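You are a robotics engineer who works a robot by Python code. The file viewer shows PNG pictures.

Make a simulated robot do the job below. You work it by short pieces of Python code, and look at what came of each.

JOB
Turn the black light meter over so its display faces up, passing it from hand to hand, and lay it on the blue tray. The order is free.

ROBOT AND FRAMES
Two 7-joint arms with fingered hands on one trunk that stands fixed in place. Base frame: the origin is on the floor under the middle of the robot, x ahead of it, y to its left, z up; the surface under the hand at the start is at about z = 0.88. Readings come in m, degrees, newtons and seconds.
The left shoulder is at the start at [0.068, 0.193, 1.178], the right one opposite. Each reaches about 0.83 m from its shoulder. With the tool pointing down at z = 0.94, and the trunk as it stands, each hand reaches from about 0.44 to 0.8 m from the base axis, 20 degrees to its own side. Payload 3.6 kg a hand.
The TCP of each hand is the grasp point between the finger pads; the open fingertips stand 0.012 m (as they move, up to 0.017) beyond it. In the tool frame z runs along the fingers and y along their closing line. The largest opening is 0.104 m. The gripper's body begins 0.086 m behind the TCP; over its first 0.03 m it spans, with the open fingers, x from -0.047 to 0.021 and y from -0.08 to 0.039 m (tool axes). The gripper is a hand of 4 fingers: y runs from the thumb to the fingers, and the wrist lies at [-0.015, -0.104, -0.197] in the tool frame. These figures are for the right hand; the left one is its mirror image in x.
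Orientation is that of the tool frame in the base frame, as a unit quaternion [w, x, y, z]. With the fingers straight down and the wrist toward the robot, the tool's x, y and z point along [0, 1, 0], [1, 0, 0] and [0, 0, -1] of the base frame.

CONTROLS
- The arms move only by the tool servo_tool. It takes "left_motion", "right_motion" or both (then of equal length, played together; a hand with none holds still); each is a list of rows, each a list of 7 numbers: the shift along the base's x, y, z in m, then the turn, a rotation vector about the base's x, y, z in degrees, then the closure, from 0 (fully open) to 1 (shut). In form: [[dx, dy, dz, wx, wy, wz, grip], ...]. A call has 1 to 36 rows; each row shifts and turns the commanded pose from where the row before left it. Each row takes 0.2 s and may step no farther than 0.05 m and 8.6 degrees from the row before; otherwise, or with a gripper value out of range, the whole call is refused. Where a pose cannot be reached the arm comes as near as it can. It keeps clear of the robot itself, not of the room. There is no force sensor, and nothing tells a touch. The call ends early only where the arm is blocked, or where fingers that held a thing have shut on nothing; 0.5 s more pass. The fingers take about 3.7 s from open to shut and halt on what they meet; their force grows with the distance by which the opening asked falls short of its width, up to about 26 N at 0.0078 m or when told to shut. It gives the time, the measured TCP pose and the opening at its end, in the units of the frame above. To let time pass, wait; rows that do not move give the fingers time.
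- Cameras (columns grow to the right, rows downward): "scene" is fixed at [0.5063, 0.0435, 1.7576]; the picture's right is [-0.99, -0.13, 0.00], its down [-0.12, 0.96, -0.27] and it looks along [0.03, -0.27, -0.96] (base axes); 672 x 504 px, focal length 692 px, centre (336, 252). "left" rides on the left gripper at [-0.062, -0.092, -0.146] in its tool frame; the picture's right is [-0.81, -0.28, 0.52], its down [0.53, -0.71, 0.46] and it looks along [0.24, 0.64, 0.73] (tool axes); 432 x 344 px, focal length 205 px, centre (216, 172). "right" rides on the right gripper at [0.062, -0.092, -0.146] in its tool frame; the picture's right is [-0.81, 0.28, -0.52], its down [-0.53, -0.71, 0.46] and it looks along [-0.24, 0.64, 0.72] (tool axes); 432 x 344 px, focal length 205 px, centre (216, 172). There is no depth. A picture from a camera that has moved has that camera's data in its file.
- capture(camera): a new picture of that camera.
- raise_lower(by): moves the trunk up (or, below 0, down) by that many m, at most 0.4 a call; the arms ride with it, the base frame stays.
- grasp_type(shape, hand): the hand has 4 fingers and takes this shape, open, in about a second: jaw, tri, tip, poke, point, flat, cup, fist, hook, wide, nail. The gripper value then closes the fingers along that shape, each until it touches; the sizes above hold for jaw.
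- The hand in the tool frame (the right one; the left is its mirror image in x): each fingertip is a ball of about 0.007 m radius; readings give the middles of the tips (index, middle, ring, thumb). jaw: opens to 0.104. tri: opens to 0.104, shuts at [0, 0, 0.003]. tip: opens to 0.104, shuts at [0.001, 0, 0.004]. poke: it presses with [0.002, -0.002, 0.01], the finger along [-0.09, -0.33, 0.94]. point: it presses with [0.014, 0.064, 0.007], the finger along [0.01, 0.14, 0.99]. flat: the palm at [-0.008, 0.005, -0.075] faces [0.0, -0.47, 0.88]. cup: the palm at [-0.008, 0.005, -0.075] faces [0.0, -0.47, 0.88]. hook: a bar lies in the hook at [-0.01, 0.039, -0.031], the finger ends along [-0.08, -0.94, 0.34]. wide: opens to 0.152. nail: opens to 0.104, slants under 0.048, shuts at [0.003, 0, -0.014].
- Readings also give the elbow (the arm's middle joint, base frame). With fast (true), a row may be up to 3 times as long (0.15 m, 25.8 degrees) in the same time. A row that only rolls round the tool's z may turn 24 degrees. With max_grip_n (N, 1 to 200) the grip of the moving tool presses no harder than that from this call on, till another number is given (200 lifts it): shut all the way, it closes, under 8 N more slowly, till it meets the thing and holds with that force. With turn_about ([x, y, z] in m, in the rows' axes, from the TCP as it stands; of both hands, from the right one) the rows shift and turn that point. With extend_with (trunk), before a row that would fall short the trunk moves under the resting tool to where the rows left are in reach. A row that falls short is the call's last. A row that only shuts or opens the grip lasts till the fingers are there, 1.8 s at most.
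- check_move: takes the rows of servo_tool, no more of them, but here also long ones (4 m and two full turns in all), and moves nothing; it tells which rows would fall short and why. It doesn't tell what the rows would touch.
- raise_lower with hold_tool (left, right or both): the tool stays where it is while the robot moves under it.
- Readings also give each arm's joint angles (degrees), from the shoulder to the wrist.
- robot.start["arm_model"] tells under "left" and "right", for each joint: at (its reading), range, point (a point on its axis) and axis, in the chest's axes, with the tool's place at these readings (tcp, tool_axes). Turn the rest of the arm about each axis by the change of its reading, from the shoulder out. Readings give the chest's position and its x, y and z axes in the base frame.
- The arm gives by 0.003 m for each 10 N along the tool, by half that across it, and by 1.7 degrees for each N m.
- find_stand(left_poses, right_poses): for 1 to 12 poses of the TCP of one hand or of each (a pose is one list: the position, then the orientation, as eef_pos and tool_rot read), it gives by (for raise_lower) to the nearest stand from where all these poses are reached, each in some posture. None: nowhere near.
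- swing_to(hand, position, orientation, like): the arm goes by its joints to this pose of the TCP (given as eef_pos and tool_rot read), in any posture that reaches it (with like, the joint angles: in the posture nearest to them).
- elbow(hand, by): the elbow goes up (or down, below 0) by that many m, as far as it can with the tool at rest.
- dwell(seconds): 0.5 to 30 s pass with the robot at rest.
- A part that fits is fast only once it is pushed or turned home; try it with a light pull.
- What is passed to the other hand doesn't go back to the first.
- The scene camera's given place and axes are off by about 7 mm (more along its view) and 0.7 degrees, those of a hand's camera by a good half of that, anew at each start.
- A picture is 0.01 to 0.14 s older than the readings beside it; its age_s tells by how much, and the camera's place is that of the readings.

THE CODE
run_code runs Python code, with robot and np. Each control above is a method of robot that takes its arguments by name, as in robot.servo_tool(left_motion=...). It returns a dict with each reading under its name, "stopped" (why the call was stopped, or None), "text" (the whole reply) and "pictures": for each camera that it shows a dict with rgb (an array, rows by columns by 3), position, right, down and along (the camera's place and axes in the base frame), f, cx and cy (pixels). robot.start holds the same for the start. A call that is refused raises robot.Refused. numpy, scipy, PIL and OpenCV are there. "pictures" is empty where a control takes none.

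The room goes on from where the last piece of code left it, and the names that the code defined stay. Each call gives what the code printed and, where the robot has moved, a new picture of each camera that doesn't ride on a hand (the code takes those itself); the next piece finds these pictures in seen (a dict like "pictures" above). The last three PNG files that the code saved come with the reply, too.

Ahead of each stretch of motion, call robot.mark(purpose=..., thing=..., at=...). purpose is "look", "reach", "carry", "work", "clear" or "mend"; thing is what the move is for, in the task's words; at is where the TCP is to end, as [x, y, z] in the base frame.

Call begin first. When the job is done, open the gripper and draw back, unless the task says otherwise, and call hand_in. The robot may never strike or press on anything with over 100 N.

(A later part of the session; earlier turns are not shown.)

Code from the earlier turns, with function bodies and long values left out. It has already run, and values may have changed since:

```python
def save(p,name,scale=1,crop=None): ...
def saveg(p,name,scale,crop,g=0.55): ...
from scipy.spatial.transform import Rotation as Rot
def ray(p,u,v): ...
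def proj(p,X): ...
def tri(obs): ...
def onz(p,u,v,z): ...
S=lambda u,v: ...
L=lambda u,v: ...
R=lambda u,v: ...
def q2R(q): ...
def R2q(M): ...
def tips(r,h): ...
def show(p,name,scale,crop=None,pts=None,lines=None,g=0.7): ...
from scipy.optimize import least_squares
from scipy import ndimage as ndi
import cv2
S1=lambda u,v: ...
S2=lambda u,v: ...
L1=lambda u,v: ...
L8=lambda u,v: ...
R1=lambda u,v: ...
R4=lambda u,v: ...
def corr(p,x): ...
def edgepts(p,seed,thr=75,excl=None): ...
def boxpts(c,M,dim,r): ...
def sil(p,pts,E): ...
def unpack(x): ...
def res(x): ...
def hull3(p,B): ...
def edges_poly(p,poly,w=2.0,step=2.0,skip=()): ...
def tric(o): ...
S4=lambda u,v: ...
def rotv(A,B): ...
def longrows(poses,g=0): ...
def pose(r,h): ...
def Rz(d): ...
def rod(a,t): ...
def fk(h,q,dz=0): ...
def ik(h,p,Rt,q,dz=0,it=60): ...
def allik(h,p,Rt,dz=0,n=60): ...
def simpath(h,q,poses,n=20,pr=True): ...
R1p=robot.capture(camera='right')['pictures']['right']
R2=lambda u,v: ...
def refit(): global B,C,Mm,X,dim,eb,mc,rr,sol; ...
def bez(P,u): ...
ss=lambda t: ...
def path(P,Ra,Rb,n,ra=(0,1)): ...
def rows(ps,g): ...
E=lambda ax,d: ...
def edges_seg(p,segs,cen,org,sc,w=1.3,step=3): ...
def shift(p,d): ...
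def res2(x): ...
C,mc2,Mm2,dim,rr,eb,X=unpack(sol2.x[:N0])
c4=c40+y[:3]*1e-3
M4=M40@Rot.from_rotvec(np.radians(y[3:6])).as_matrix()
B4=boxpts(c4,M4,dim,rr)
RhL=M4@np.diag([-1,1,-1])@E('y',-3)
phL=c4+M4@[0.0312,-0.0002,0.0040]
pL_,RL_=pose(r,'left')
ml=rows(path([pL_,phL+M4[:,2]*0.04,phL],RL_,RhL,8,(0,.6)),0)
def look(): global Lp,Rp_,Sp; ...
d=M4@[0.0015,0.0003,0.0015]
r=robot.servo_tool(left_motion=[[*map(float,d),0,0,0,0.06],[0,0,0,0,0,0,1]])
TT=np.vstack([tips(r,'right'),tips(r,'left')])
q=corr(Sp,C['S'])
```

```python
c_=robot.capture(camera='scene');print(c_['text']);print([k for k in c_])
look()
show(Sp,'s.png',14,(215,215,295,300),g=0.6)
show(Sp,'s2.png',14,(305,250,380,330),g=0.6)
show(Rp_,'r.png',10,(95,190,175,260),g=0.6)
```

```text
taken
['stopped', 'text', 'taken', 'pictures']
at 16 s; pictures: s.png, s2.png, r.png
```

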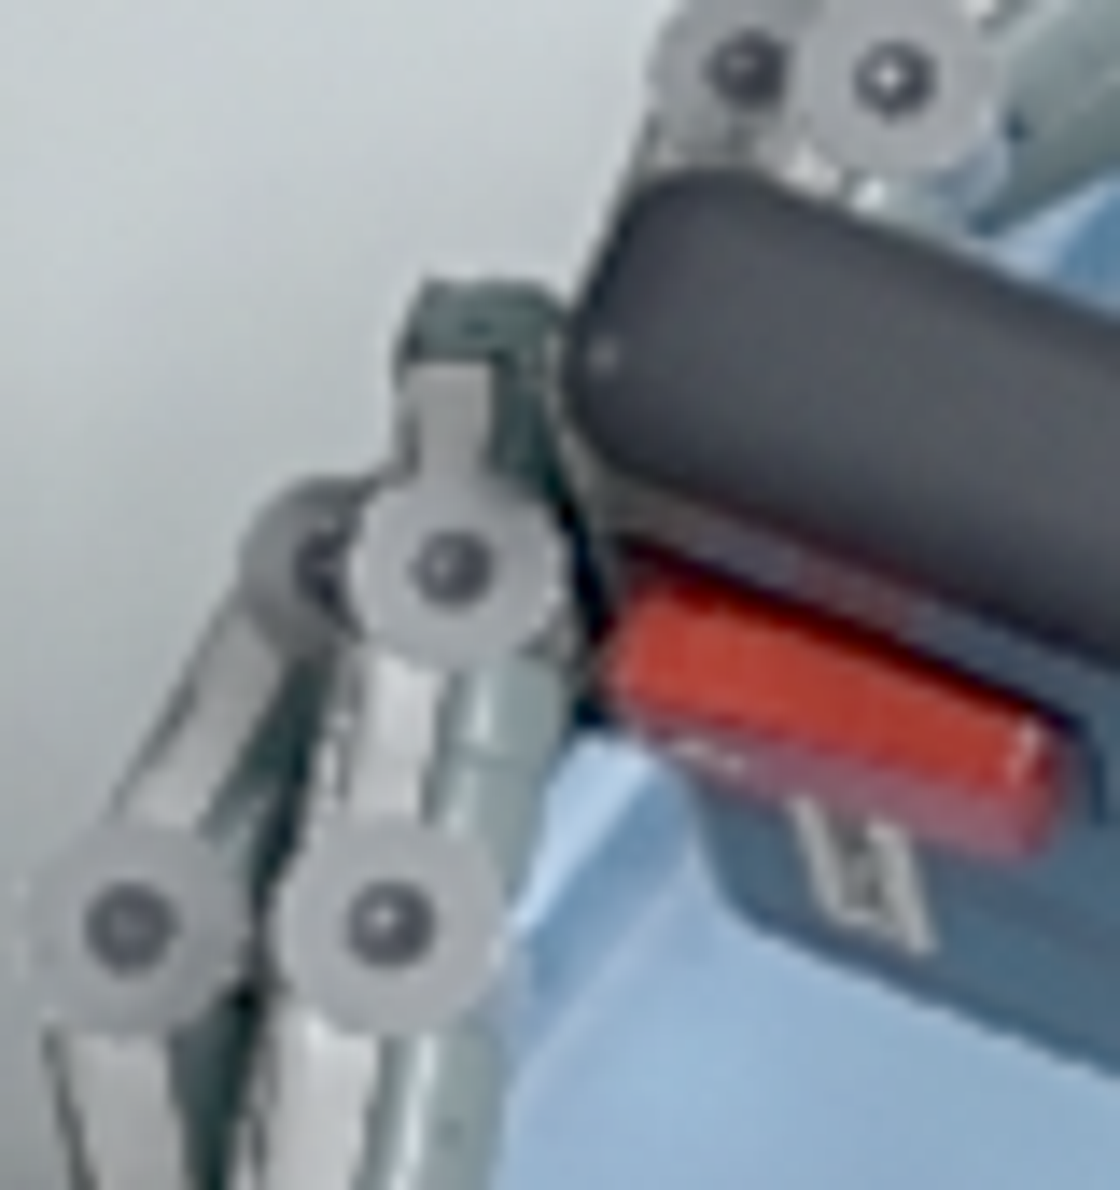

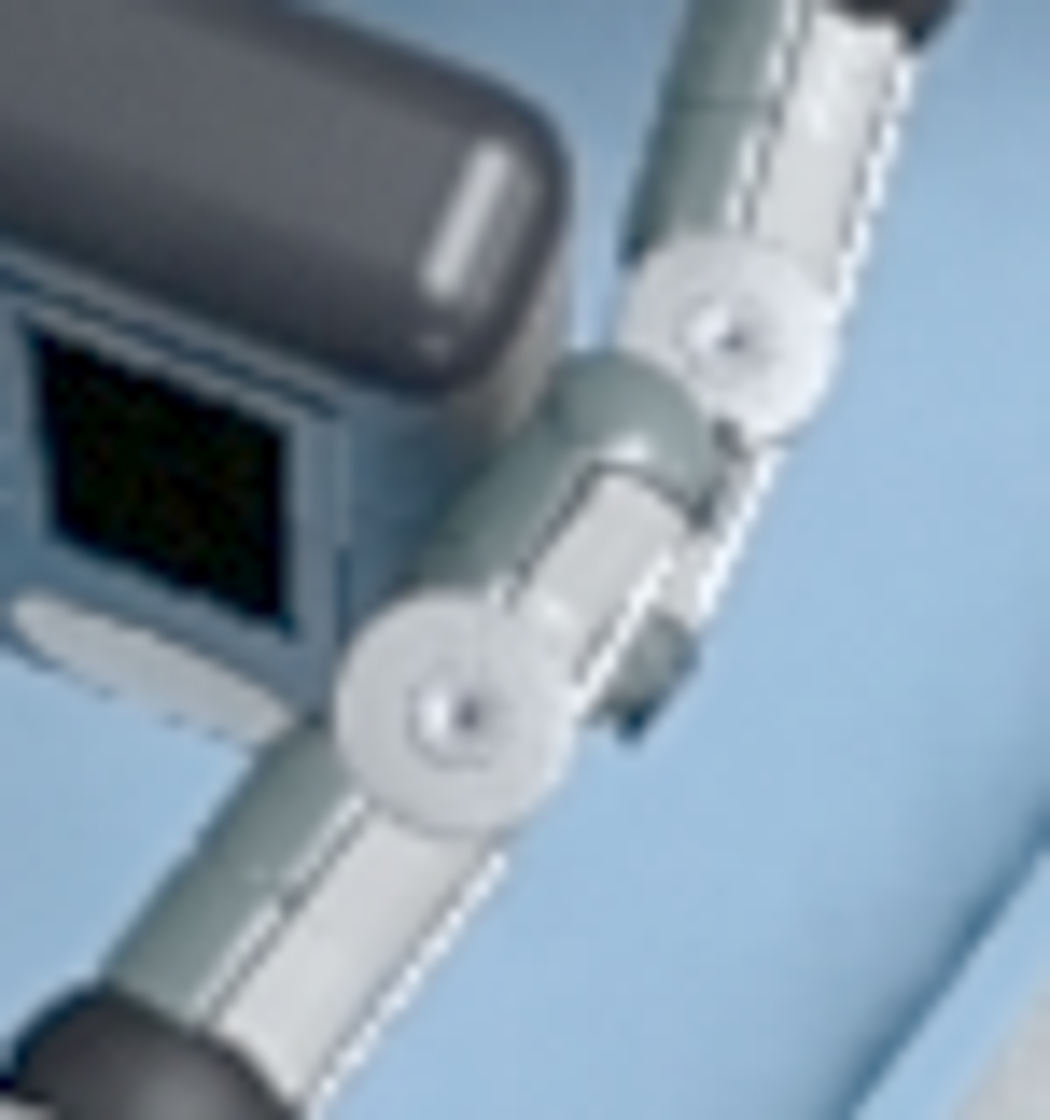

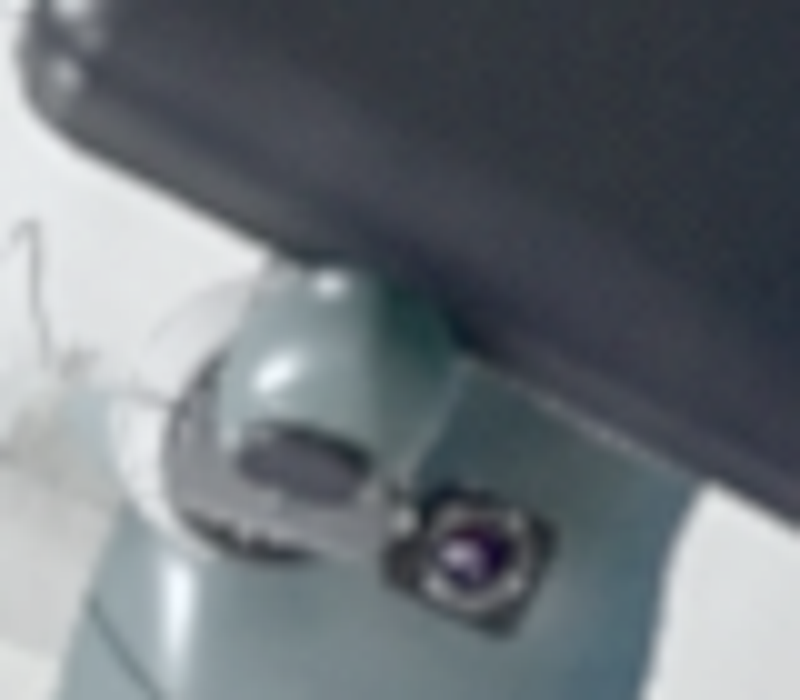

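```python
S6p=Sp
r=robot.servo_tool(left_motion=[[0,0,0,0,0,0,1]]*2);print(r['text'])
look();TT=np.vstack([tips(r,'right'),tips(r,'left')]);print((TT-c4)@M4)
q=corr(Lp,C['L']);show(q,'l.png',4,(140,110,360,344),lines=[hull3(q,B4)],pts=TT)
q=corr(Sp,C['S']);show(q,'s.png',6,(220,190,390,370),lines=[hull3(q,B4)],pts=TT)
```

```text
time_s: 16.1
left_eef_pos: [0.5654, -0.1087, 1.1176]
left_tool_rot: [-0.43, -0.553, -0.424, 0.574]
left_opening: 0.0926
left_shape: jaw
left_fingertips: [[-0.0055, 0.0509, 0.0049], [0.0115, 0.0492, 0.0042], [0.0279, 0.0497, -0.0002], [-0.001, -0.0512, 0.0041]]
left_joint angles: [70.5, 12.3, -30.3, 90.4, 86.9, -43.7, 48.3]
left_elbow: [0.2965, 0.2445, 0.9709]
right_eef_pos: [0.5627, -0.117, 1.0623]
right_tool_rot: [-0.432, 0.554, 0.407, 0.584]
right_opening: 0.0832
right_shape: jaw
right_fingertips: [[0.0061, 0.0493, 0.0041], [-0.0109, 0.049, 0.0037], [-0.0276, 0.0502, 0.0004], [0.0002, -0.0498, 0.0031]]
right_joint angles: [38.7, 28.9, -5.2, 114.7, 68.6, -32.1, 62.8]
right_elbow: [0.1513, -0.3421, 0.9142]
left joints allow a turn about the tool's z of: [90.0, -110.0]
trunk travel left (down, up): [-0.411, 0.125]
chest position: [0.0507, 0.0001, 1.1876]
chest axes: [[0.8882, 0.0, -0.4594], [0.0, 1.0, 0.0], [0.4594, 0.0, 0.8882]]
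[[-0.0181  0.0477 -0.0016]
 [-0.0351  0.0475 -0.0015]
 [-0.0519  0.0487 -0.0042]
 [-0.0245 -0.0513  0.0006]
 [ 0.036   0.0493  0.001 ]
 [ 0.019   0.0475  0.0009]
 [ 0.0024  0.048   0.0045]
 [ 0.032  -0.0528  0.0021]]
at 16 s; pictures: scene, l.png, s.png
```

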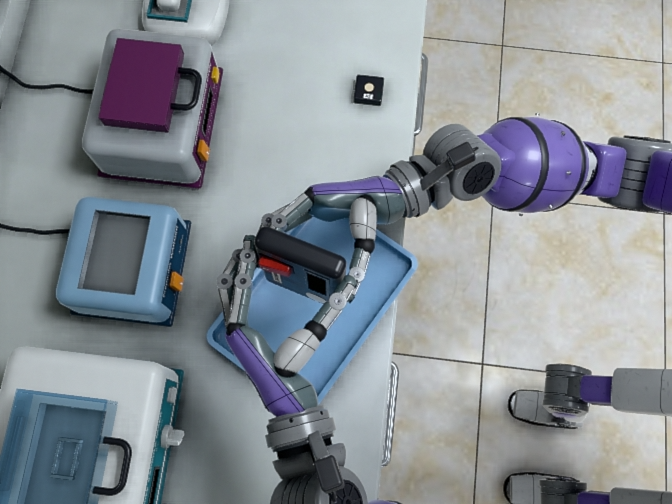

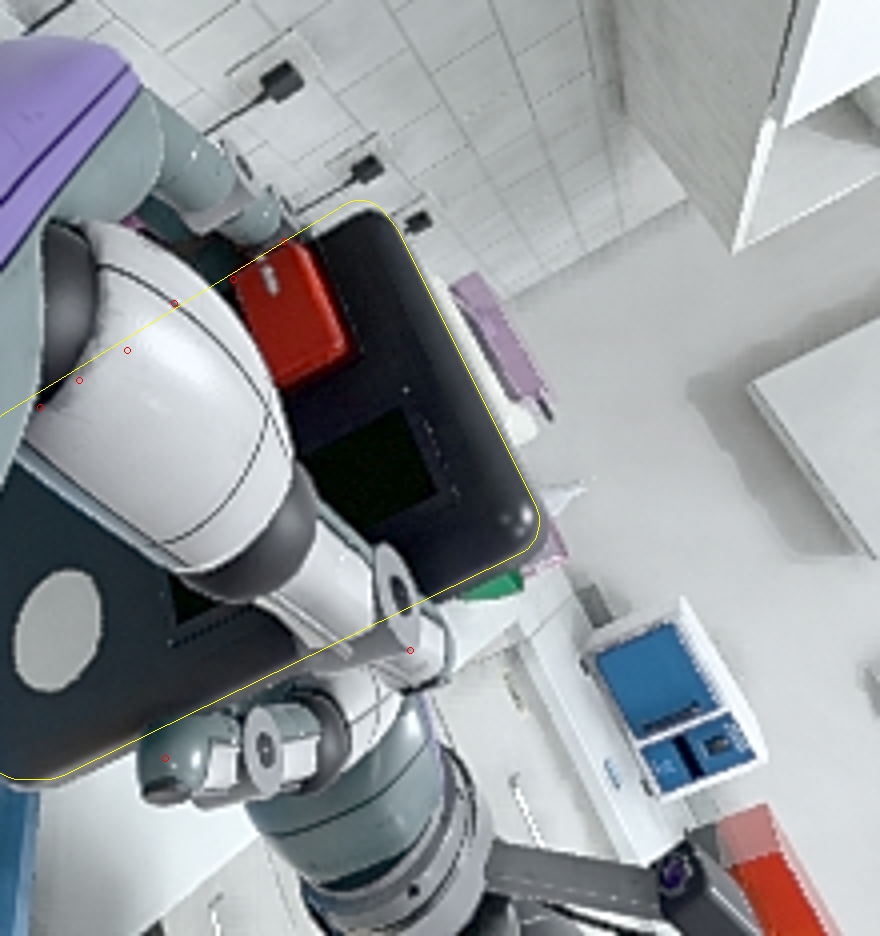

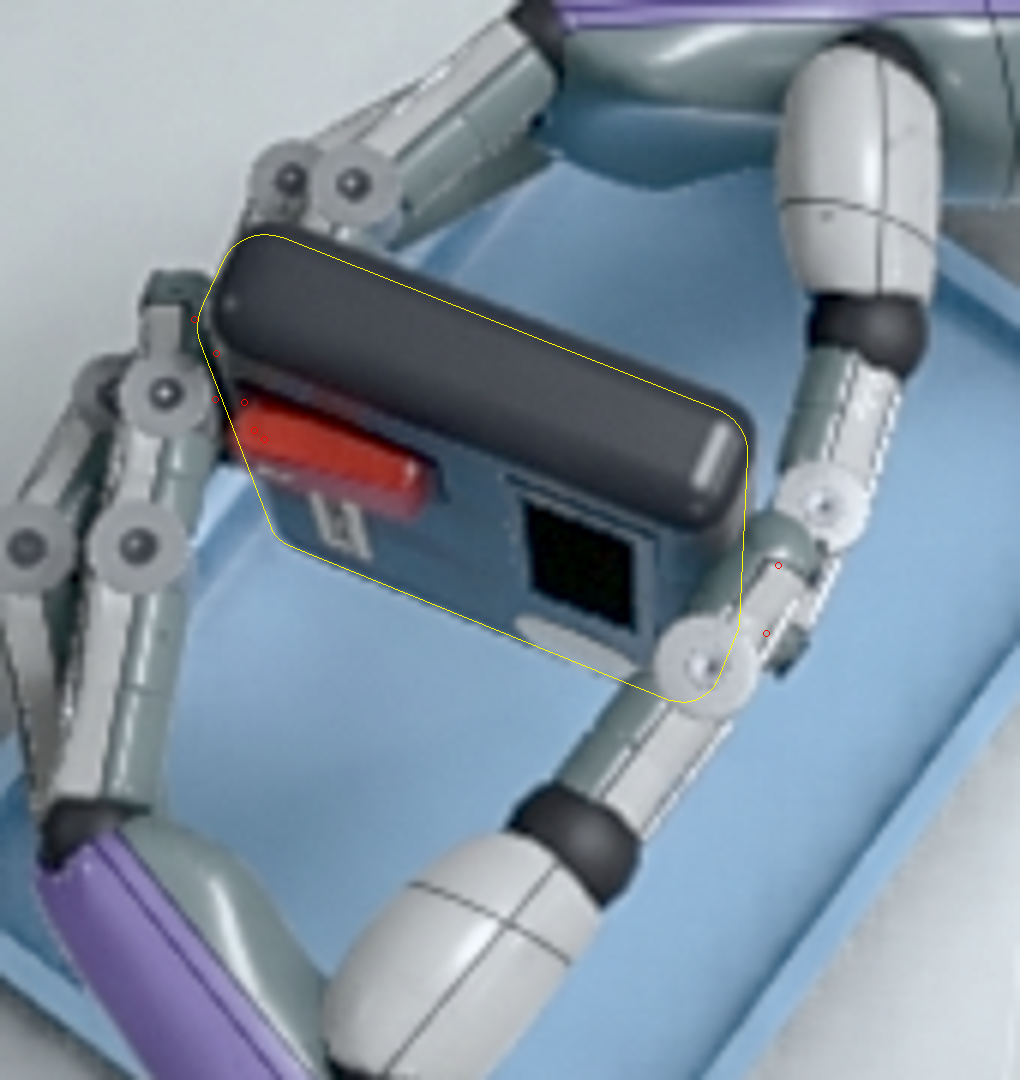

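```python
Sa,La,Ra_=Sp,Lp,Rp_
r=robot.servo_tool(left_motion=[[0,0,0,0,0,0,1]]*2,max_grip_n=10)
for k in('time_s','stopped','left_eef_pos','left_opening','left_fingertips','right_eef_pos','right_opening','right_fingertips'):print(k,r[k])
look()
def flow(a,b,u,v,w=7):
    g=lambda p:cv2.GaussianBlur(np.asarray(p['rgb']).astype(np.float32).mean(2),(0,0),0.8)
    A,Bq=g(a),g(b);yy,xx=np.mgrid[-w:w+1,-w:w+1];T=ndi.map_coordinates(A,[v+yy,u+xx],order=3)
    Bs=ndi.spline_filter(Bq)
    f=lambda x:(ndi.map_coordinates(Bs,[v+yy+x[1],u+xx+x[0]],order=3,prefilter=False)*(1+x[2])+x[3]-T).ravel()
    return least_squares(f,[0.1,0.1,0,0],diff_step=1e-2).x[:2]
FP=dict(Ldip=(163,394),Lpip=(137,546),Lmid=(25,548),LthIP=(705,665),Lmcp=(85,830),Ridx=(352,181),Rth=(865,330),meterL=(250,270),meterR=(710,450),sw=(400,490))
for k,(u,v) in FP.items():print(k,flow(Sa,Sp,220+u/6,190+v/6))
q=corr(Sp,C['S']);show(q,'s.png',6,(220,190,390,370),lines=[hull3(q,B4)])
```

```text
time_s 17.0
stopped None
left_eef_pos [0.5655, -0.1087, 1.1177]
left_opening 0.0931
left_fingertips [[-0.0056, 0.052, 0.0047], [0.0115, 0.0492, 0.0042], [0.0259, 0.0486, 0.0003], [0.0011, -0.0537, 0.0026]]
right_eef_pos [0.5628, -0.1169, 1.0624]
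right_opening 0.0832
right_fingertips [[0.0061, 0.0493, 0.0041], [-0.0109, 0.049, 0.0037], [-0.0276, 0.0502, 0.0004], [0.0002, -0.0498, 0.0031]]
Ldip [-0.0256 -0.0251]
Lpip [-0.2692  0.074 ]
Lmid [-0.0079  0.0423]
LthIP [0.5323 0.8281]
Lmcp [-0.166  0.125]
Ridx [ 0.0055 -0.0278]
Rth [-0.0727  0.1664]
meterL [0.1912 0.4682]
meterR [0.6827 0.8059]
sw [0.2121 0.6457]
at 17 s; pictures: scene, s.png
```

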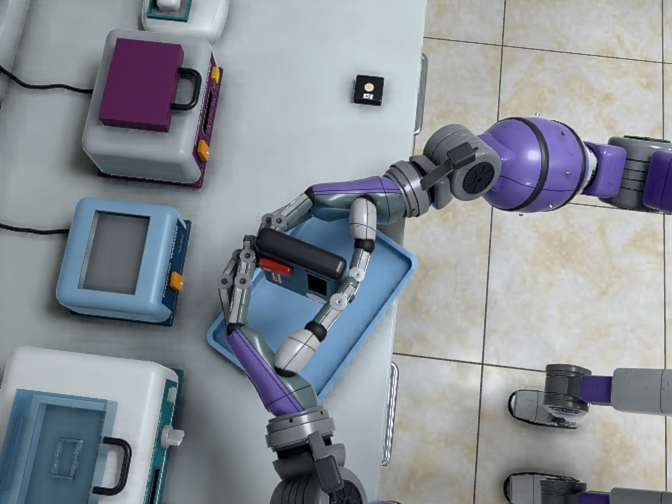

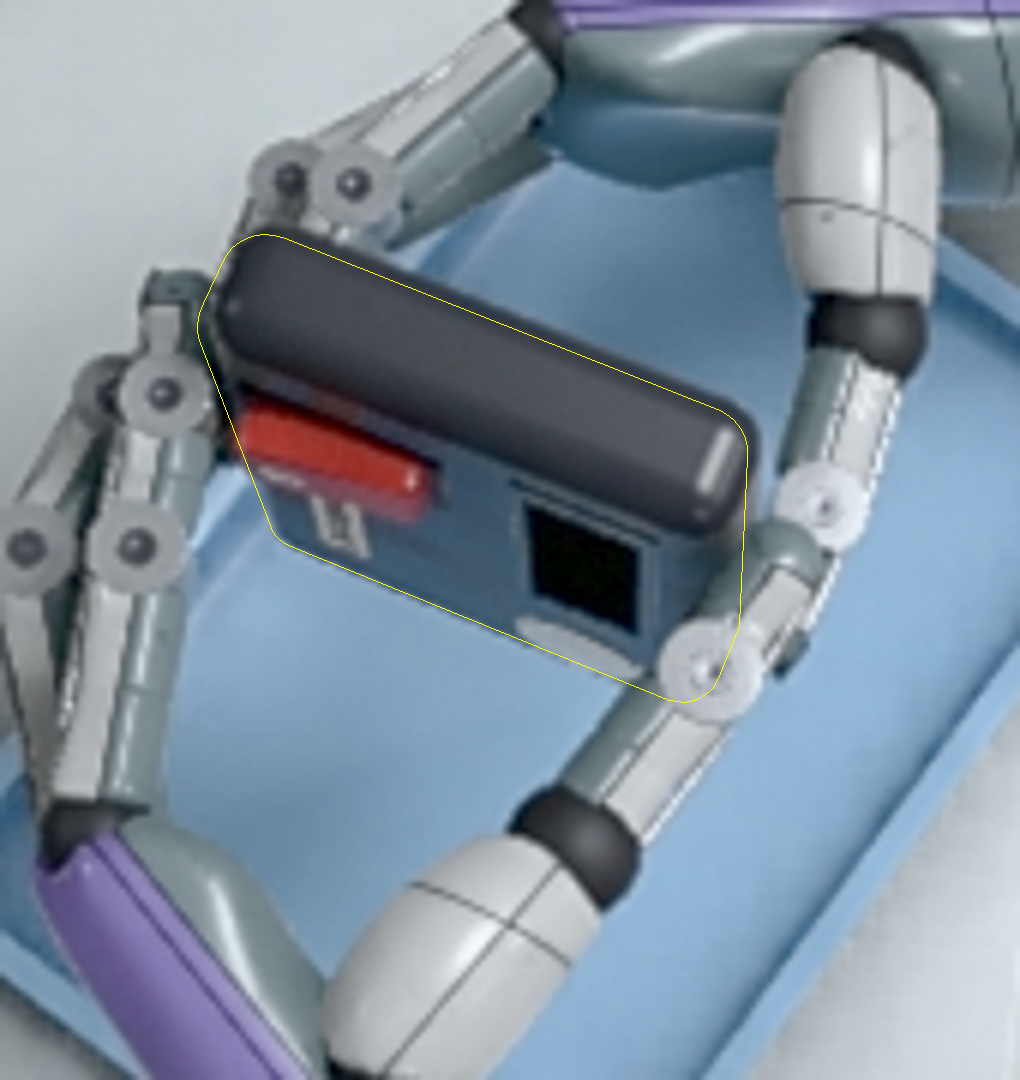

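```python
r=robot.servo_tool(left_motion=[[0,0,0,0,0,0,1]]*2,max_grip_n=200)
for k in('time_s','stopped','left_opening','left_fingertips'):print(k,r[k])
lf=np.array(r['left_fingertips'])
assert r['left_opening']<0.0931 or lf[3,1]>-0.0528
pR_,RR_=pose(r,'right')
pback=pR_-M4[:,2]*0.05
robot.mark(purpose='clear',thing='black light meter',at=[float(v) for v in pback])
mr=[[0,0,0,0,0,0,0]]+rows(path([pR_,pback],RR_,RR_,5),0)
r=robot.servo_tool(right_motion=mr);print(r['text'])
look();TT=np.vstack([tips(r,'right'),tips(r,'left')]);print((TT-c4)@M4)
q=corr(Rp_,C['R']);show(q,'r.png',4,(60,90,300,340),lines=[hull3(q,B4)],pts=TT)
q=corr(Lp,C['L']);show(q,'l.png',4,(120,110,360,344),lines=[hull3(q,B4)],pts=TT)
q=corr(Sp,C['S']);show(q,'s.png',6,(220,190,390,370),lines=[hull3(q,B4)],pts=TT)
```

```text
time_s 17.7
stopped None
left_opening 0.0924
left_fingertips [[-0.006, 0.0512, 0.0047], [0.0115, 0.0492, 0.0042], [0.028, 0.0488, 0.0], [0.0015, -0.0516, 0.004]]
time_s: 20.7
left_eef_pos: [0.5648, -0.1079, 1.1182]
left_tool_rot: [-0.43, -0.554, -0.424, 0.574]
left_opening: 0.0914
left_shape: jaw
left_fingertips: [[-0.006, 0.0512, 0.0047], [0.011, 0.0486, 0.0039], [0.0272, 0.049, 0.0013], [0.0, -0.0511, 0.0039]]
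left_joint angles: [70.5, 12.4, -30.4, 90.5, 86.9, -43.8, 48.5]
left_elbow: [0.2981, 0.2479, 0.9721]
right_eef_pos: [0.5497, -0.1658, 1.0634]
right_tool_rot: [-0.432, 0.554, 0.408, 0.583]
right_opening: 0.0988
right_shape: jaw
right_fingertips: [[0.0061, 0.0592, 0.0029], [-0.011, 0.0592, 0.0042], [-0.0276, 0.0594, 0.0011], [0.0007, -0.0601, 0.0005]]
right_joint angles: [34.3, 35.1, 0.4, 114.2, 82.7, -31.4, 54.2]
right_elbow: [0.1264, -0.3685, 0.9274]
right joints allow a turn about the tool's z of: [170.0, -180.0]
trunk travel left (down, up): [-0.411, 0.125]
chest position: [0.0506, -0.0, 1.1876]
chest axes: [[0.8883, 0.0, -0.4594], [0.0, 1.0, 0.0001], [0.4594, 0.0, 0.8883]]
[[-0.0159  0.0581 -0.0535]
 [-0.033   0.0582 -0.0516]
 [-0.0497  0.0584 -0.0542]
 [-0.0219 -0.0612 -0.0523]
 [ 0.0371  0.0488  0.0018]
 [ 0.0201  0.0461  0.0018]
 [ 0.0038  0.0465  0.0036]
 [ 0.0315 -0.0535  0.0029]]
at 21 s; pictures: scene, r.png, l.png, s.png
```

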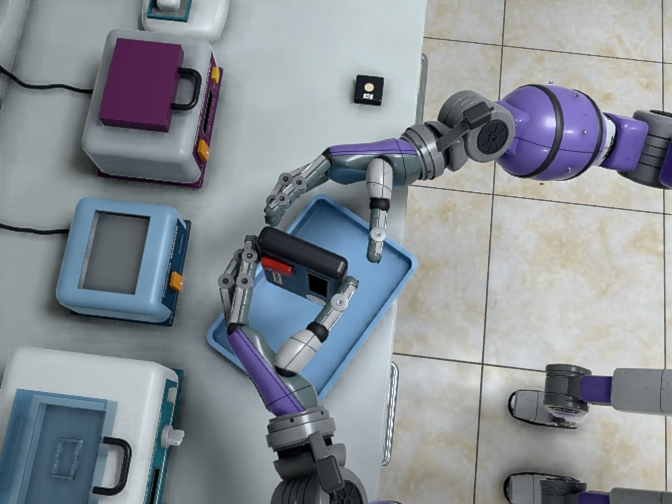

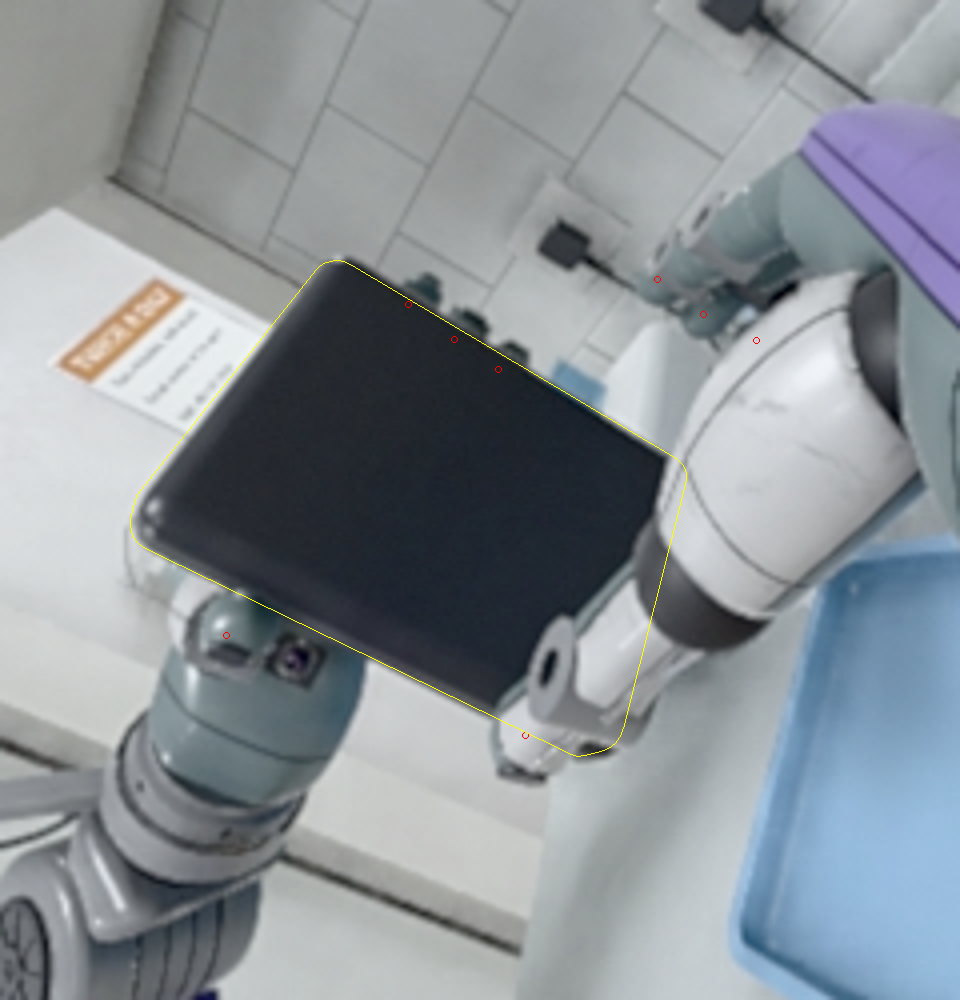

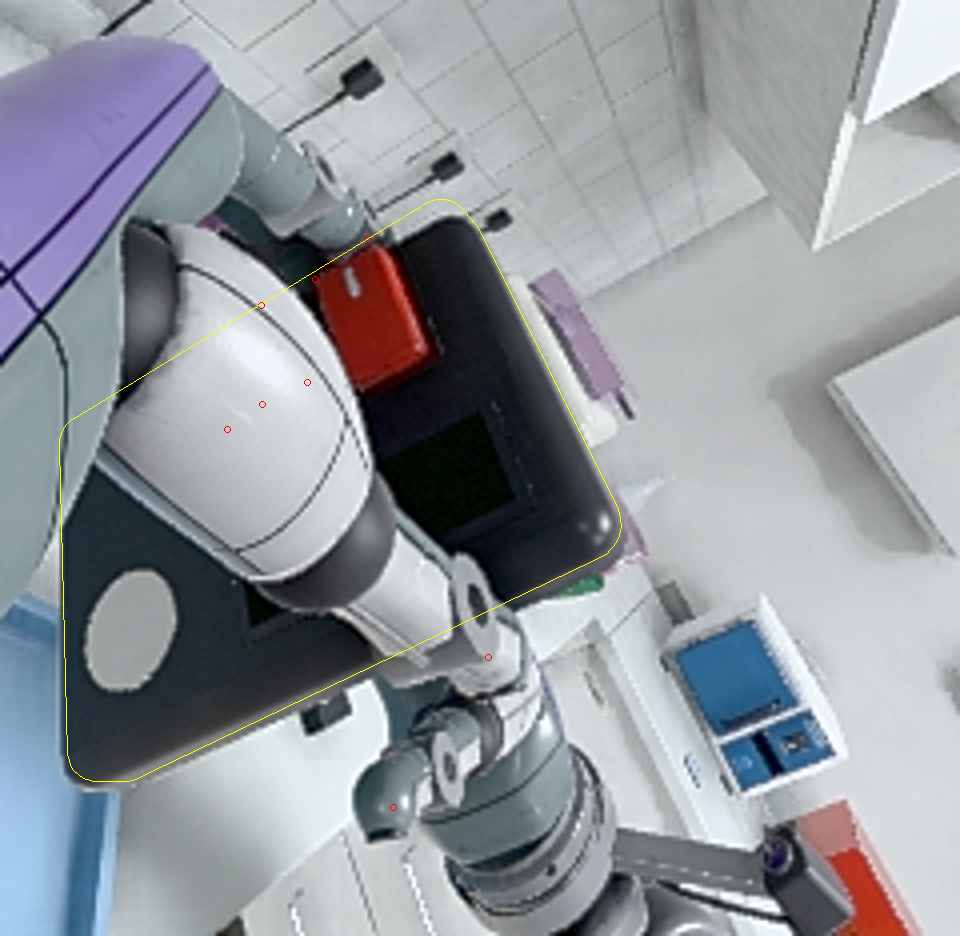

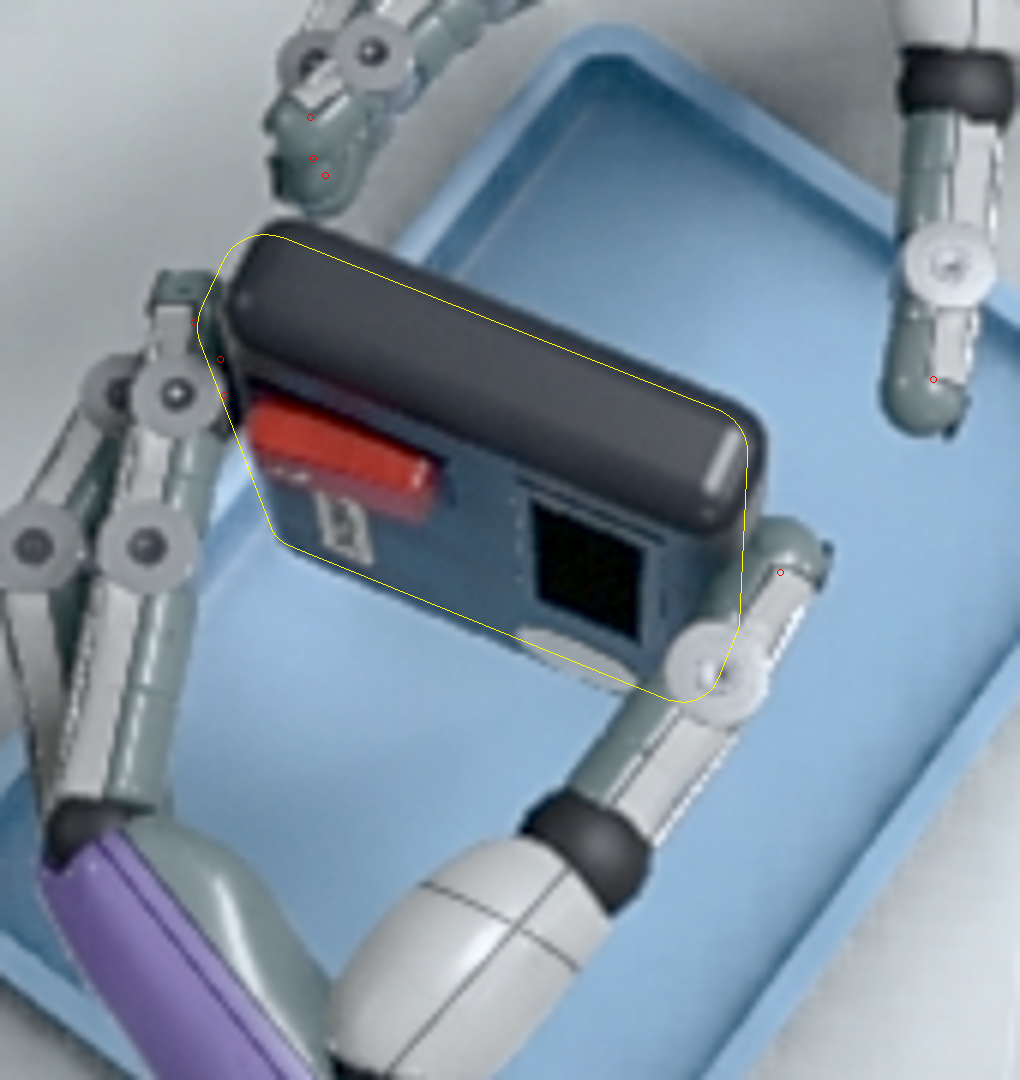

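```python
def autoedges(q,Bq,w=3,step=3,ming=18,dark=95):
    g=np.asarray(q['rgb']).astype(float).mean(2);uv=proj(q,hull3(q,Bq));cen=uv.mean(0)
    sl=np.r_[0,np.cumsum(np.linalg.norm(np.diff(uv,axis=0),axis=1))];t=np.linspace(-w,w,int(20*w)+1);out=[]
    P=lambda a:np.array([np.interp(a%sl[-1],sl,uv[:,0]),np.interp(a%sl[-1],sl,uv[:,1])])
    gs=ndi.spline_filter(g)
    for a in np.arange(0,sl[-1],step):
        x=P(a);d=P(a+1)-P(a-1);d/=np.linalg.norm(d);n=np.array([d[1],-d[0]])
        if n@(x-cen)<0:n=-n
        if x[0]<6 or x[1]<6 or x[0]>g.shape[1]-6 or x[1]>g.shape[0]-6:continue
        f=lambda tt:ndi.map_coordinates(gs,[x[1]-.5+tt*n[1],x[0]-.5+tt*n[0]],order=3,prefilter=False)
        gr=np.gradient(f(t),t);j=np.argmax(gr)
        if gr[j]>ming and 0<j<len(t)-1 and f(t[j]-np.array([2.5,4,6])).max()<dark: out.append(x+t[j]*n)
    return np.array(out)
def fitpose(views,c,M,ws=(5,3,2)):
    for w in ws:
        Bq=boxpts(c,M,dim,rr);Es=[(n,q,autoedges(q,Bq,w)) for n,q in views]
        def f(y):
            Bq=boxpts(c+y[:3]*1e-3,M@Rot.from_rotvec(np.radians(y[3:])).as_matrix(),dim,rr)
            return np.concatenate([sil(q,Bq,Ee)-eb['SLR'.index(n)] for n,q,Ee in Es if len(Ee)])
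        so=least_squares(f,np.zeros(6),loss='cauchy',f_scale=0.8);y=so.x
        c=c+y[:3]*1e-3;M=M@Rot.from_rotvec(np.radians(y[3:])).as_matrix()
    print('n',[len(e[2]) for e in Es],'med res',np.median(np.abs(so.fun)))
    return c,M
def views(): return [('S',corr(Sp,C['S'])),('L',corr(Lp,C['L'])),('R',corr(Rp_,C['R']))]
c7,M7=fitpose(views(),c4-M4[:,1]*0.002,M4)
L7p=Lp;r7=r
pL_,RL_=pose(r,'left');pR_,RR_=pose(r,'right')
oL=RL_.T@(c7-pL_);TL=RL_.T@M7;print(c7,oL,TL,(tips(r,'left')-c7)@M7,sep='\n')
TC=np.array([tric(o)[0] for o in([S4(172,668),L1(626,710),R4(436,517),R2(100,957)],[S4(545,948),L1(655,1025),R4(113,590)],[S4(964,378),R4(365,1010)],[S4(605,117),R4(645,842),('R',R1p,850/4,1135/4)])]);print(TC,TC.mean(0))
Mp=Rz(-29.4)@np.array([[0,-1,0],[1,0,0],[0,0,1]]).T
cp=np.r_[TC.mean(0)[:2]+[0.002,0.002],0.889+dim[2]/2]
RpL=Mp@TL.T;ppL=cp-RpL@oL;phov=ppL+[0,0,0.022]
n=20
pl_=path([pL_,pL_+[-0.005,-0.015,-0.04],phov+[0,0,0.05],phov],RL_,RpL,n,(0.05,0.95))
pret=np.array([0.515,-0.33,1.10])
pr_=path([pR_,pret],RR_,RR_,10);pr_+=[pr_[-1]]*(n-10)
for (p,Rm),(p2,R2_) in list(zip(pl_,pr_))[::2]:
    Bq=boxpts(p+Rm@oL,Rm@TL,dim,rr);print(np.round(p,3),'meter low',round(Bq[:,2].min(),3),'wrist',np.round(p+Rm@[.015,-.104,-.197],2),'cam',np.round(p+Rm@[-.062,-.092,-.146],2),'R',np.round(p2,2))
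ml=rows(pl_,1);mr=rows(pr_,0)
print(robot.check_move(left_motion=ml+[[0,0,-0.025,0,0,0,1],[0,0,0.15,0,0,0,1]],right_motion=mr+[[0]*7]*2)['text'])
B7=boxpts(c7,M7,dim,rr)
q=corr(Sp,C['S']);show(q,'s.png',4,(190,180,430,420),lines=[hull3(q,B7),hull3(q,boxpts(cp,Mp,dim,rr))],pts=TC)
```

```text
n [61, 86, 81] med res 0.25040600893709486
[ 0.5636 -0.1155  1.0859]
[0.0325 0.0012 0.0067]
[[-0.9962 -0.0098 -0.0868]
 [-0.0108  0.9999  0.0103]
 [ 0.0867  0.0112 -0.9962]]
[[ 0.0376  0.0503  0.0059]
 [ 0.0207  0.0475  0.0052]
 [ 0.0043  0.0477  0.0064]
 [ 0.0327 -0.0521  0.0051]]
[[ 0.6806 -0.0613  0.8977]
 [ 0.5522  0.0111  0.8965]
 [ 0.4409 -0.1851  0.8955]
 [ 0.5689 -0.2586  0.8972]] [ 0.5607 -0.1235  0.8967]
[ 0.565 -0.108  1.118] meter low 1.022 wrist [0.52 0.11 1.1 ] cam [0.52 0.06 1.18] R [ 0.55 -0.17  1.06]
[ 0.564 -0.109  1.115] meter low 1.019 wrist [0.52 0.11 1.1 ] cam [0.52 0.06 1.18] R [ 0.55 -0.18  1.07]
[ 0.563 -0.113  1.104] meter low 1.007 wrist [0.52 0.11 1.11] cam [0.51 0.05 1.18] R [ 0.54 -0.22  1.08]
[ 0.561 -0.119  1.085] meter low 0.99 wrist [0.52 0.1  1.12] cam [0.51 0.03 1.18] R [ 0.53 -0.27  1.09]
[ 0.557 -0.126  1.06 ] meter low 0.969 wrist [0.52 0.08 1.13] cam [0.5  0.   1.18] R [ 0.52 -0.31  1.1 ]
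[ 0.554 -0.134  1.029] meter low 0.95 wrist [0.51 0.05 1.14] cam [ 0.49 -0.03  1.17] R [ 0.52 -0.33  1.1 ]
[ 0.55  -0.141  0.997] meter low 0.934 wrist [0.5  0.02 1.15] cam [ 0.47 -0.07  1.15] R [ 0.52 -0.33  1.1 ]
[ 0.548 -0.145  0.97 ] meter low 0.924 wrist [ 0.49 -0.02  1.14] cam [ 0.46 -0.11  1.13] R [ 0.52 -0.33  1.1 ]
[ 0.547 -0.148  0.949] meter low 0.918 wrist [ 0.48 -0.05  1.14] cam [ 0.45 -0.13  1.1 ] R [ 0.52 -0.33  1.1 ]
[ 0.546 -0.149  0.936] meter low 0.914 wrist [ 0.47 -0.07  1.13] cam [ 0.44 -0.14  1.09] R [ 0.52 -0.33  1.1 ]
[ 0.546 -0.149  0.932] meter low 0.911 wrist [ 0.47 -0.07  1.13] cam [ 0.44 -0.15  1.08] R [ 0.52 -0.33  1.1 ]
every row is in reach
left fingertips at the last pose, as now bent (base frame): [[0.588, -0.181, 1.053], [0.593, -0.165, 1.053], [0.602, -0.15, 1.054], [0.501, -0.127, 1.053]]
right fingertips at the last pose, as now bent (base frame): [[0.572, -0.345, 1.104], [0.573, -0.343, 1.087], [0.572, -0.345, 1.071], [0.458, -0.311, 1.098]]
at 21 s; pictures: scene, s.png
```

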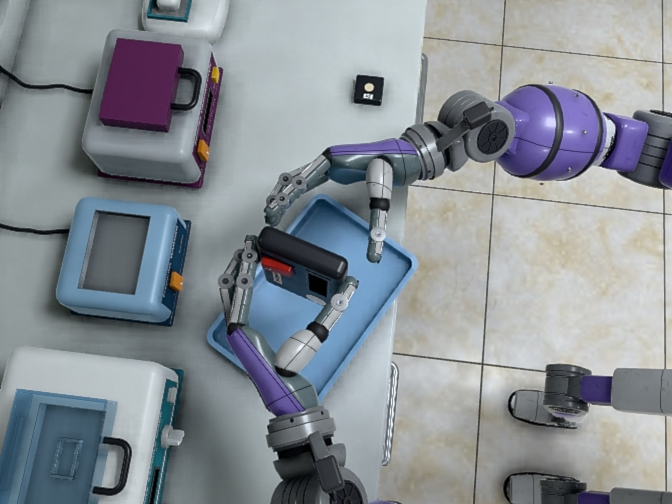

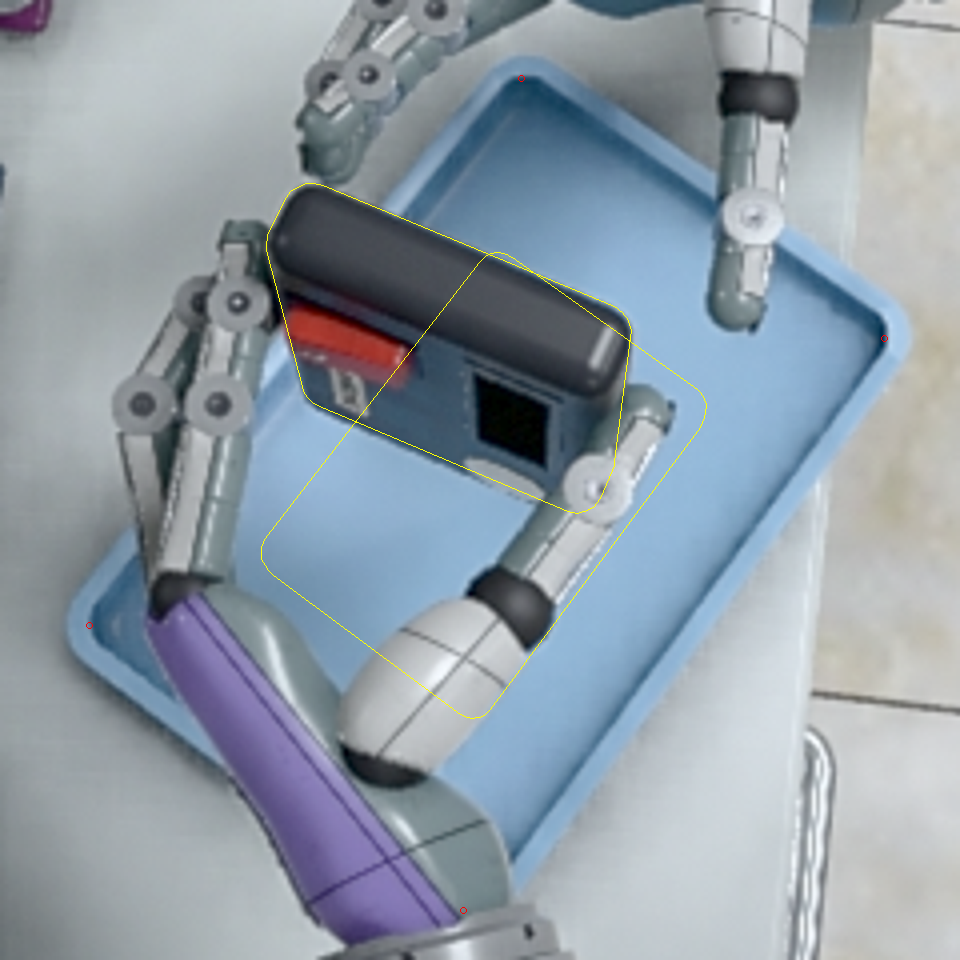

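```python
phov=ppL+[0,0,0.014]
pl_=path([pL_,pL_+[-0.005,-0.012,-0.06],phov+[0,0,0.04],phov],RL_,RpL,n,(0.05,0.97))
print([round(boxpts(p+Rm@oL,Rm@TL,dim,rr)[:,2].min(),3) for p,Rm in pl_])
ml=rows(pl_,1)
robot.mark(purpose='carry',thing='black light meter',at=[float(v) for v in ppL])
r=robot.servo_tool(left_motion=ml,right_motion=mr);print(r['text'],phov)
look();pL_,RL_=pose(r,'left');B8=boxpts(pL_+RL_@oL,RL_@TL,dim,rr);TT=tips(r,'left')
q=corr(Rp_,C['R']);show(q,'r.png',2.5,None,lines=[hull3(q,B8)],pts=TT)
q=corr(Lp,C['L']);show(q,'l.png',3,(100,60,432,344),lines=[hull3(q,B8)],pts=np.vstack([TT,TC]))
q=corr(Sp,C['S']);show(q,'s.png',4,(190,180,430,420),lines=[hull3(q,B8)],pts=TT)
```

```text
[np.float64(1.022), np.float64(1.021), np.float64(1.017), np.float64(1.011), np.float64(1.002), np.float64(0.991), np.float64(0.98), np.float64(0.967), np.float64(0.955), np.float64(0.944), np.float64(0.933), np.float64(0.924), np.float64(0.917), np.float64(0.912), np.float64(0.908), np.float64(0.906), np.float64(0.905), np.float64(0.904), np.float64(0.904), np.float64(0.904), np.float64(0.903)]
time_s: 25.4
left_eef_pos: [0.5458, -0.1527, 0.9241]
left_tool_rot: [0.026, 0.859, 0.51, -0.036]
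left_opening: 0.0928
left_shape: jaw
left_fingertips: [[-0.0061, 0.0499, 0.0051], [0.0109, 0.048, 0.0048], [0.0278, 0.0476, 0.0012], [0.0017, -0.0518, 0.0034]]
left_joint angles: [93.3, 4.4, -69.9, 84.4, 40.9, -73.7, 46.0]
left_elbow: [0.3573, 0.186, 1.0634]
right_eef_pos: [0.5166, -0.3288, 1.0979]
right_tool_rot: [-0.432, 0.554, 0.408, 0.583]
right_opening: 0.0988
right_shape: jaw
right_fingertips: [[0.0061, 0.0592, 0.0029], [-0.011, 0.0592, 0.0042], [-0.0276, 0.0594, 0.0011], [0.0007, -0.0601, 0.0005]]
right_joint angles: [28.9, 43.1, 25.5, 101.4, 112.2, -51.3, 35.5]
right_elbow: [0.0996, -0.4151, 0.9592]
left joints allow a turn about the tool's z of: [80.0, -80.0]
right joints allow a turn about the tool's z of: [130.0, -110.0]
trunk travel left (down, up): [-0.411, 0.125]
chest position: [0.0506, 0.0001, 1.1882]
chest axes: [[0.8886, 0.0, -0.4586], [0.0, 1.0, 0.0], [0.4586, 0.0, 0.8886]] [ 0.5462 -0.1487  0.9239]
at 25 s; pictures: scene, r.png, l.png, s.png
```

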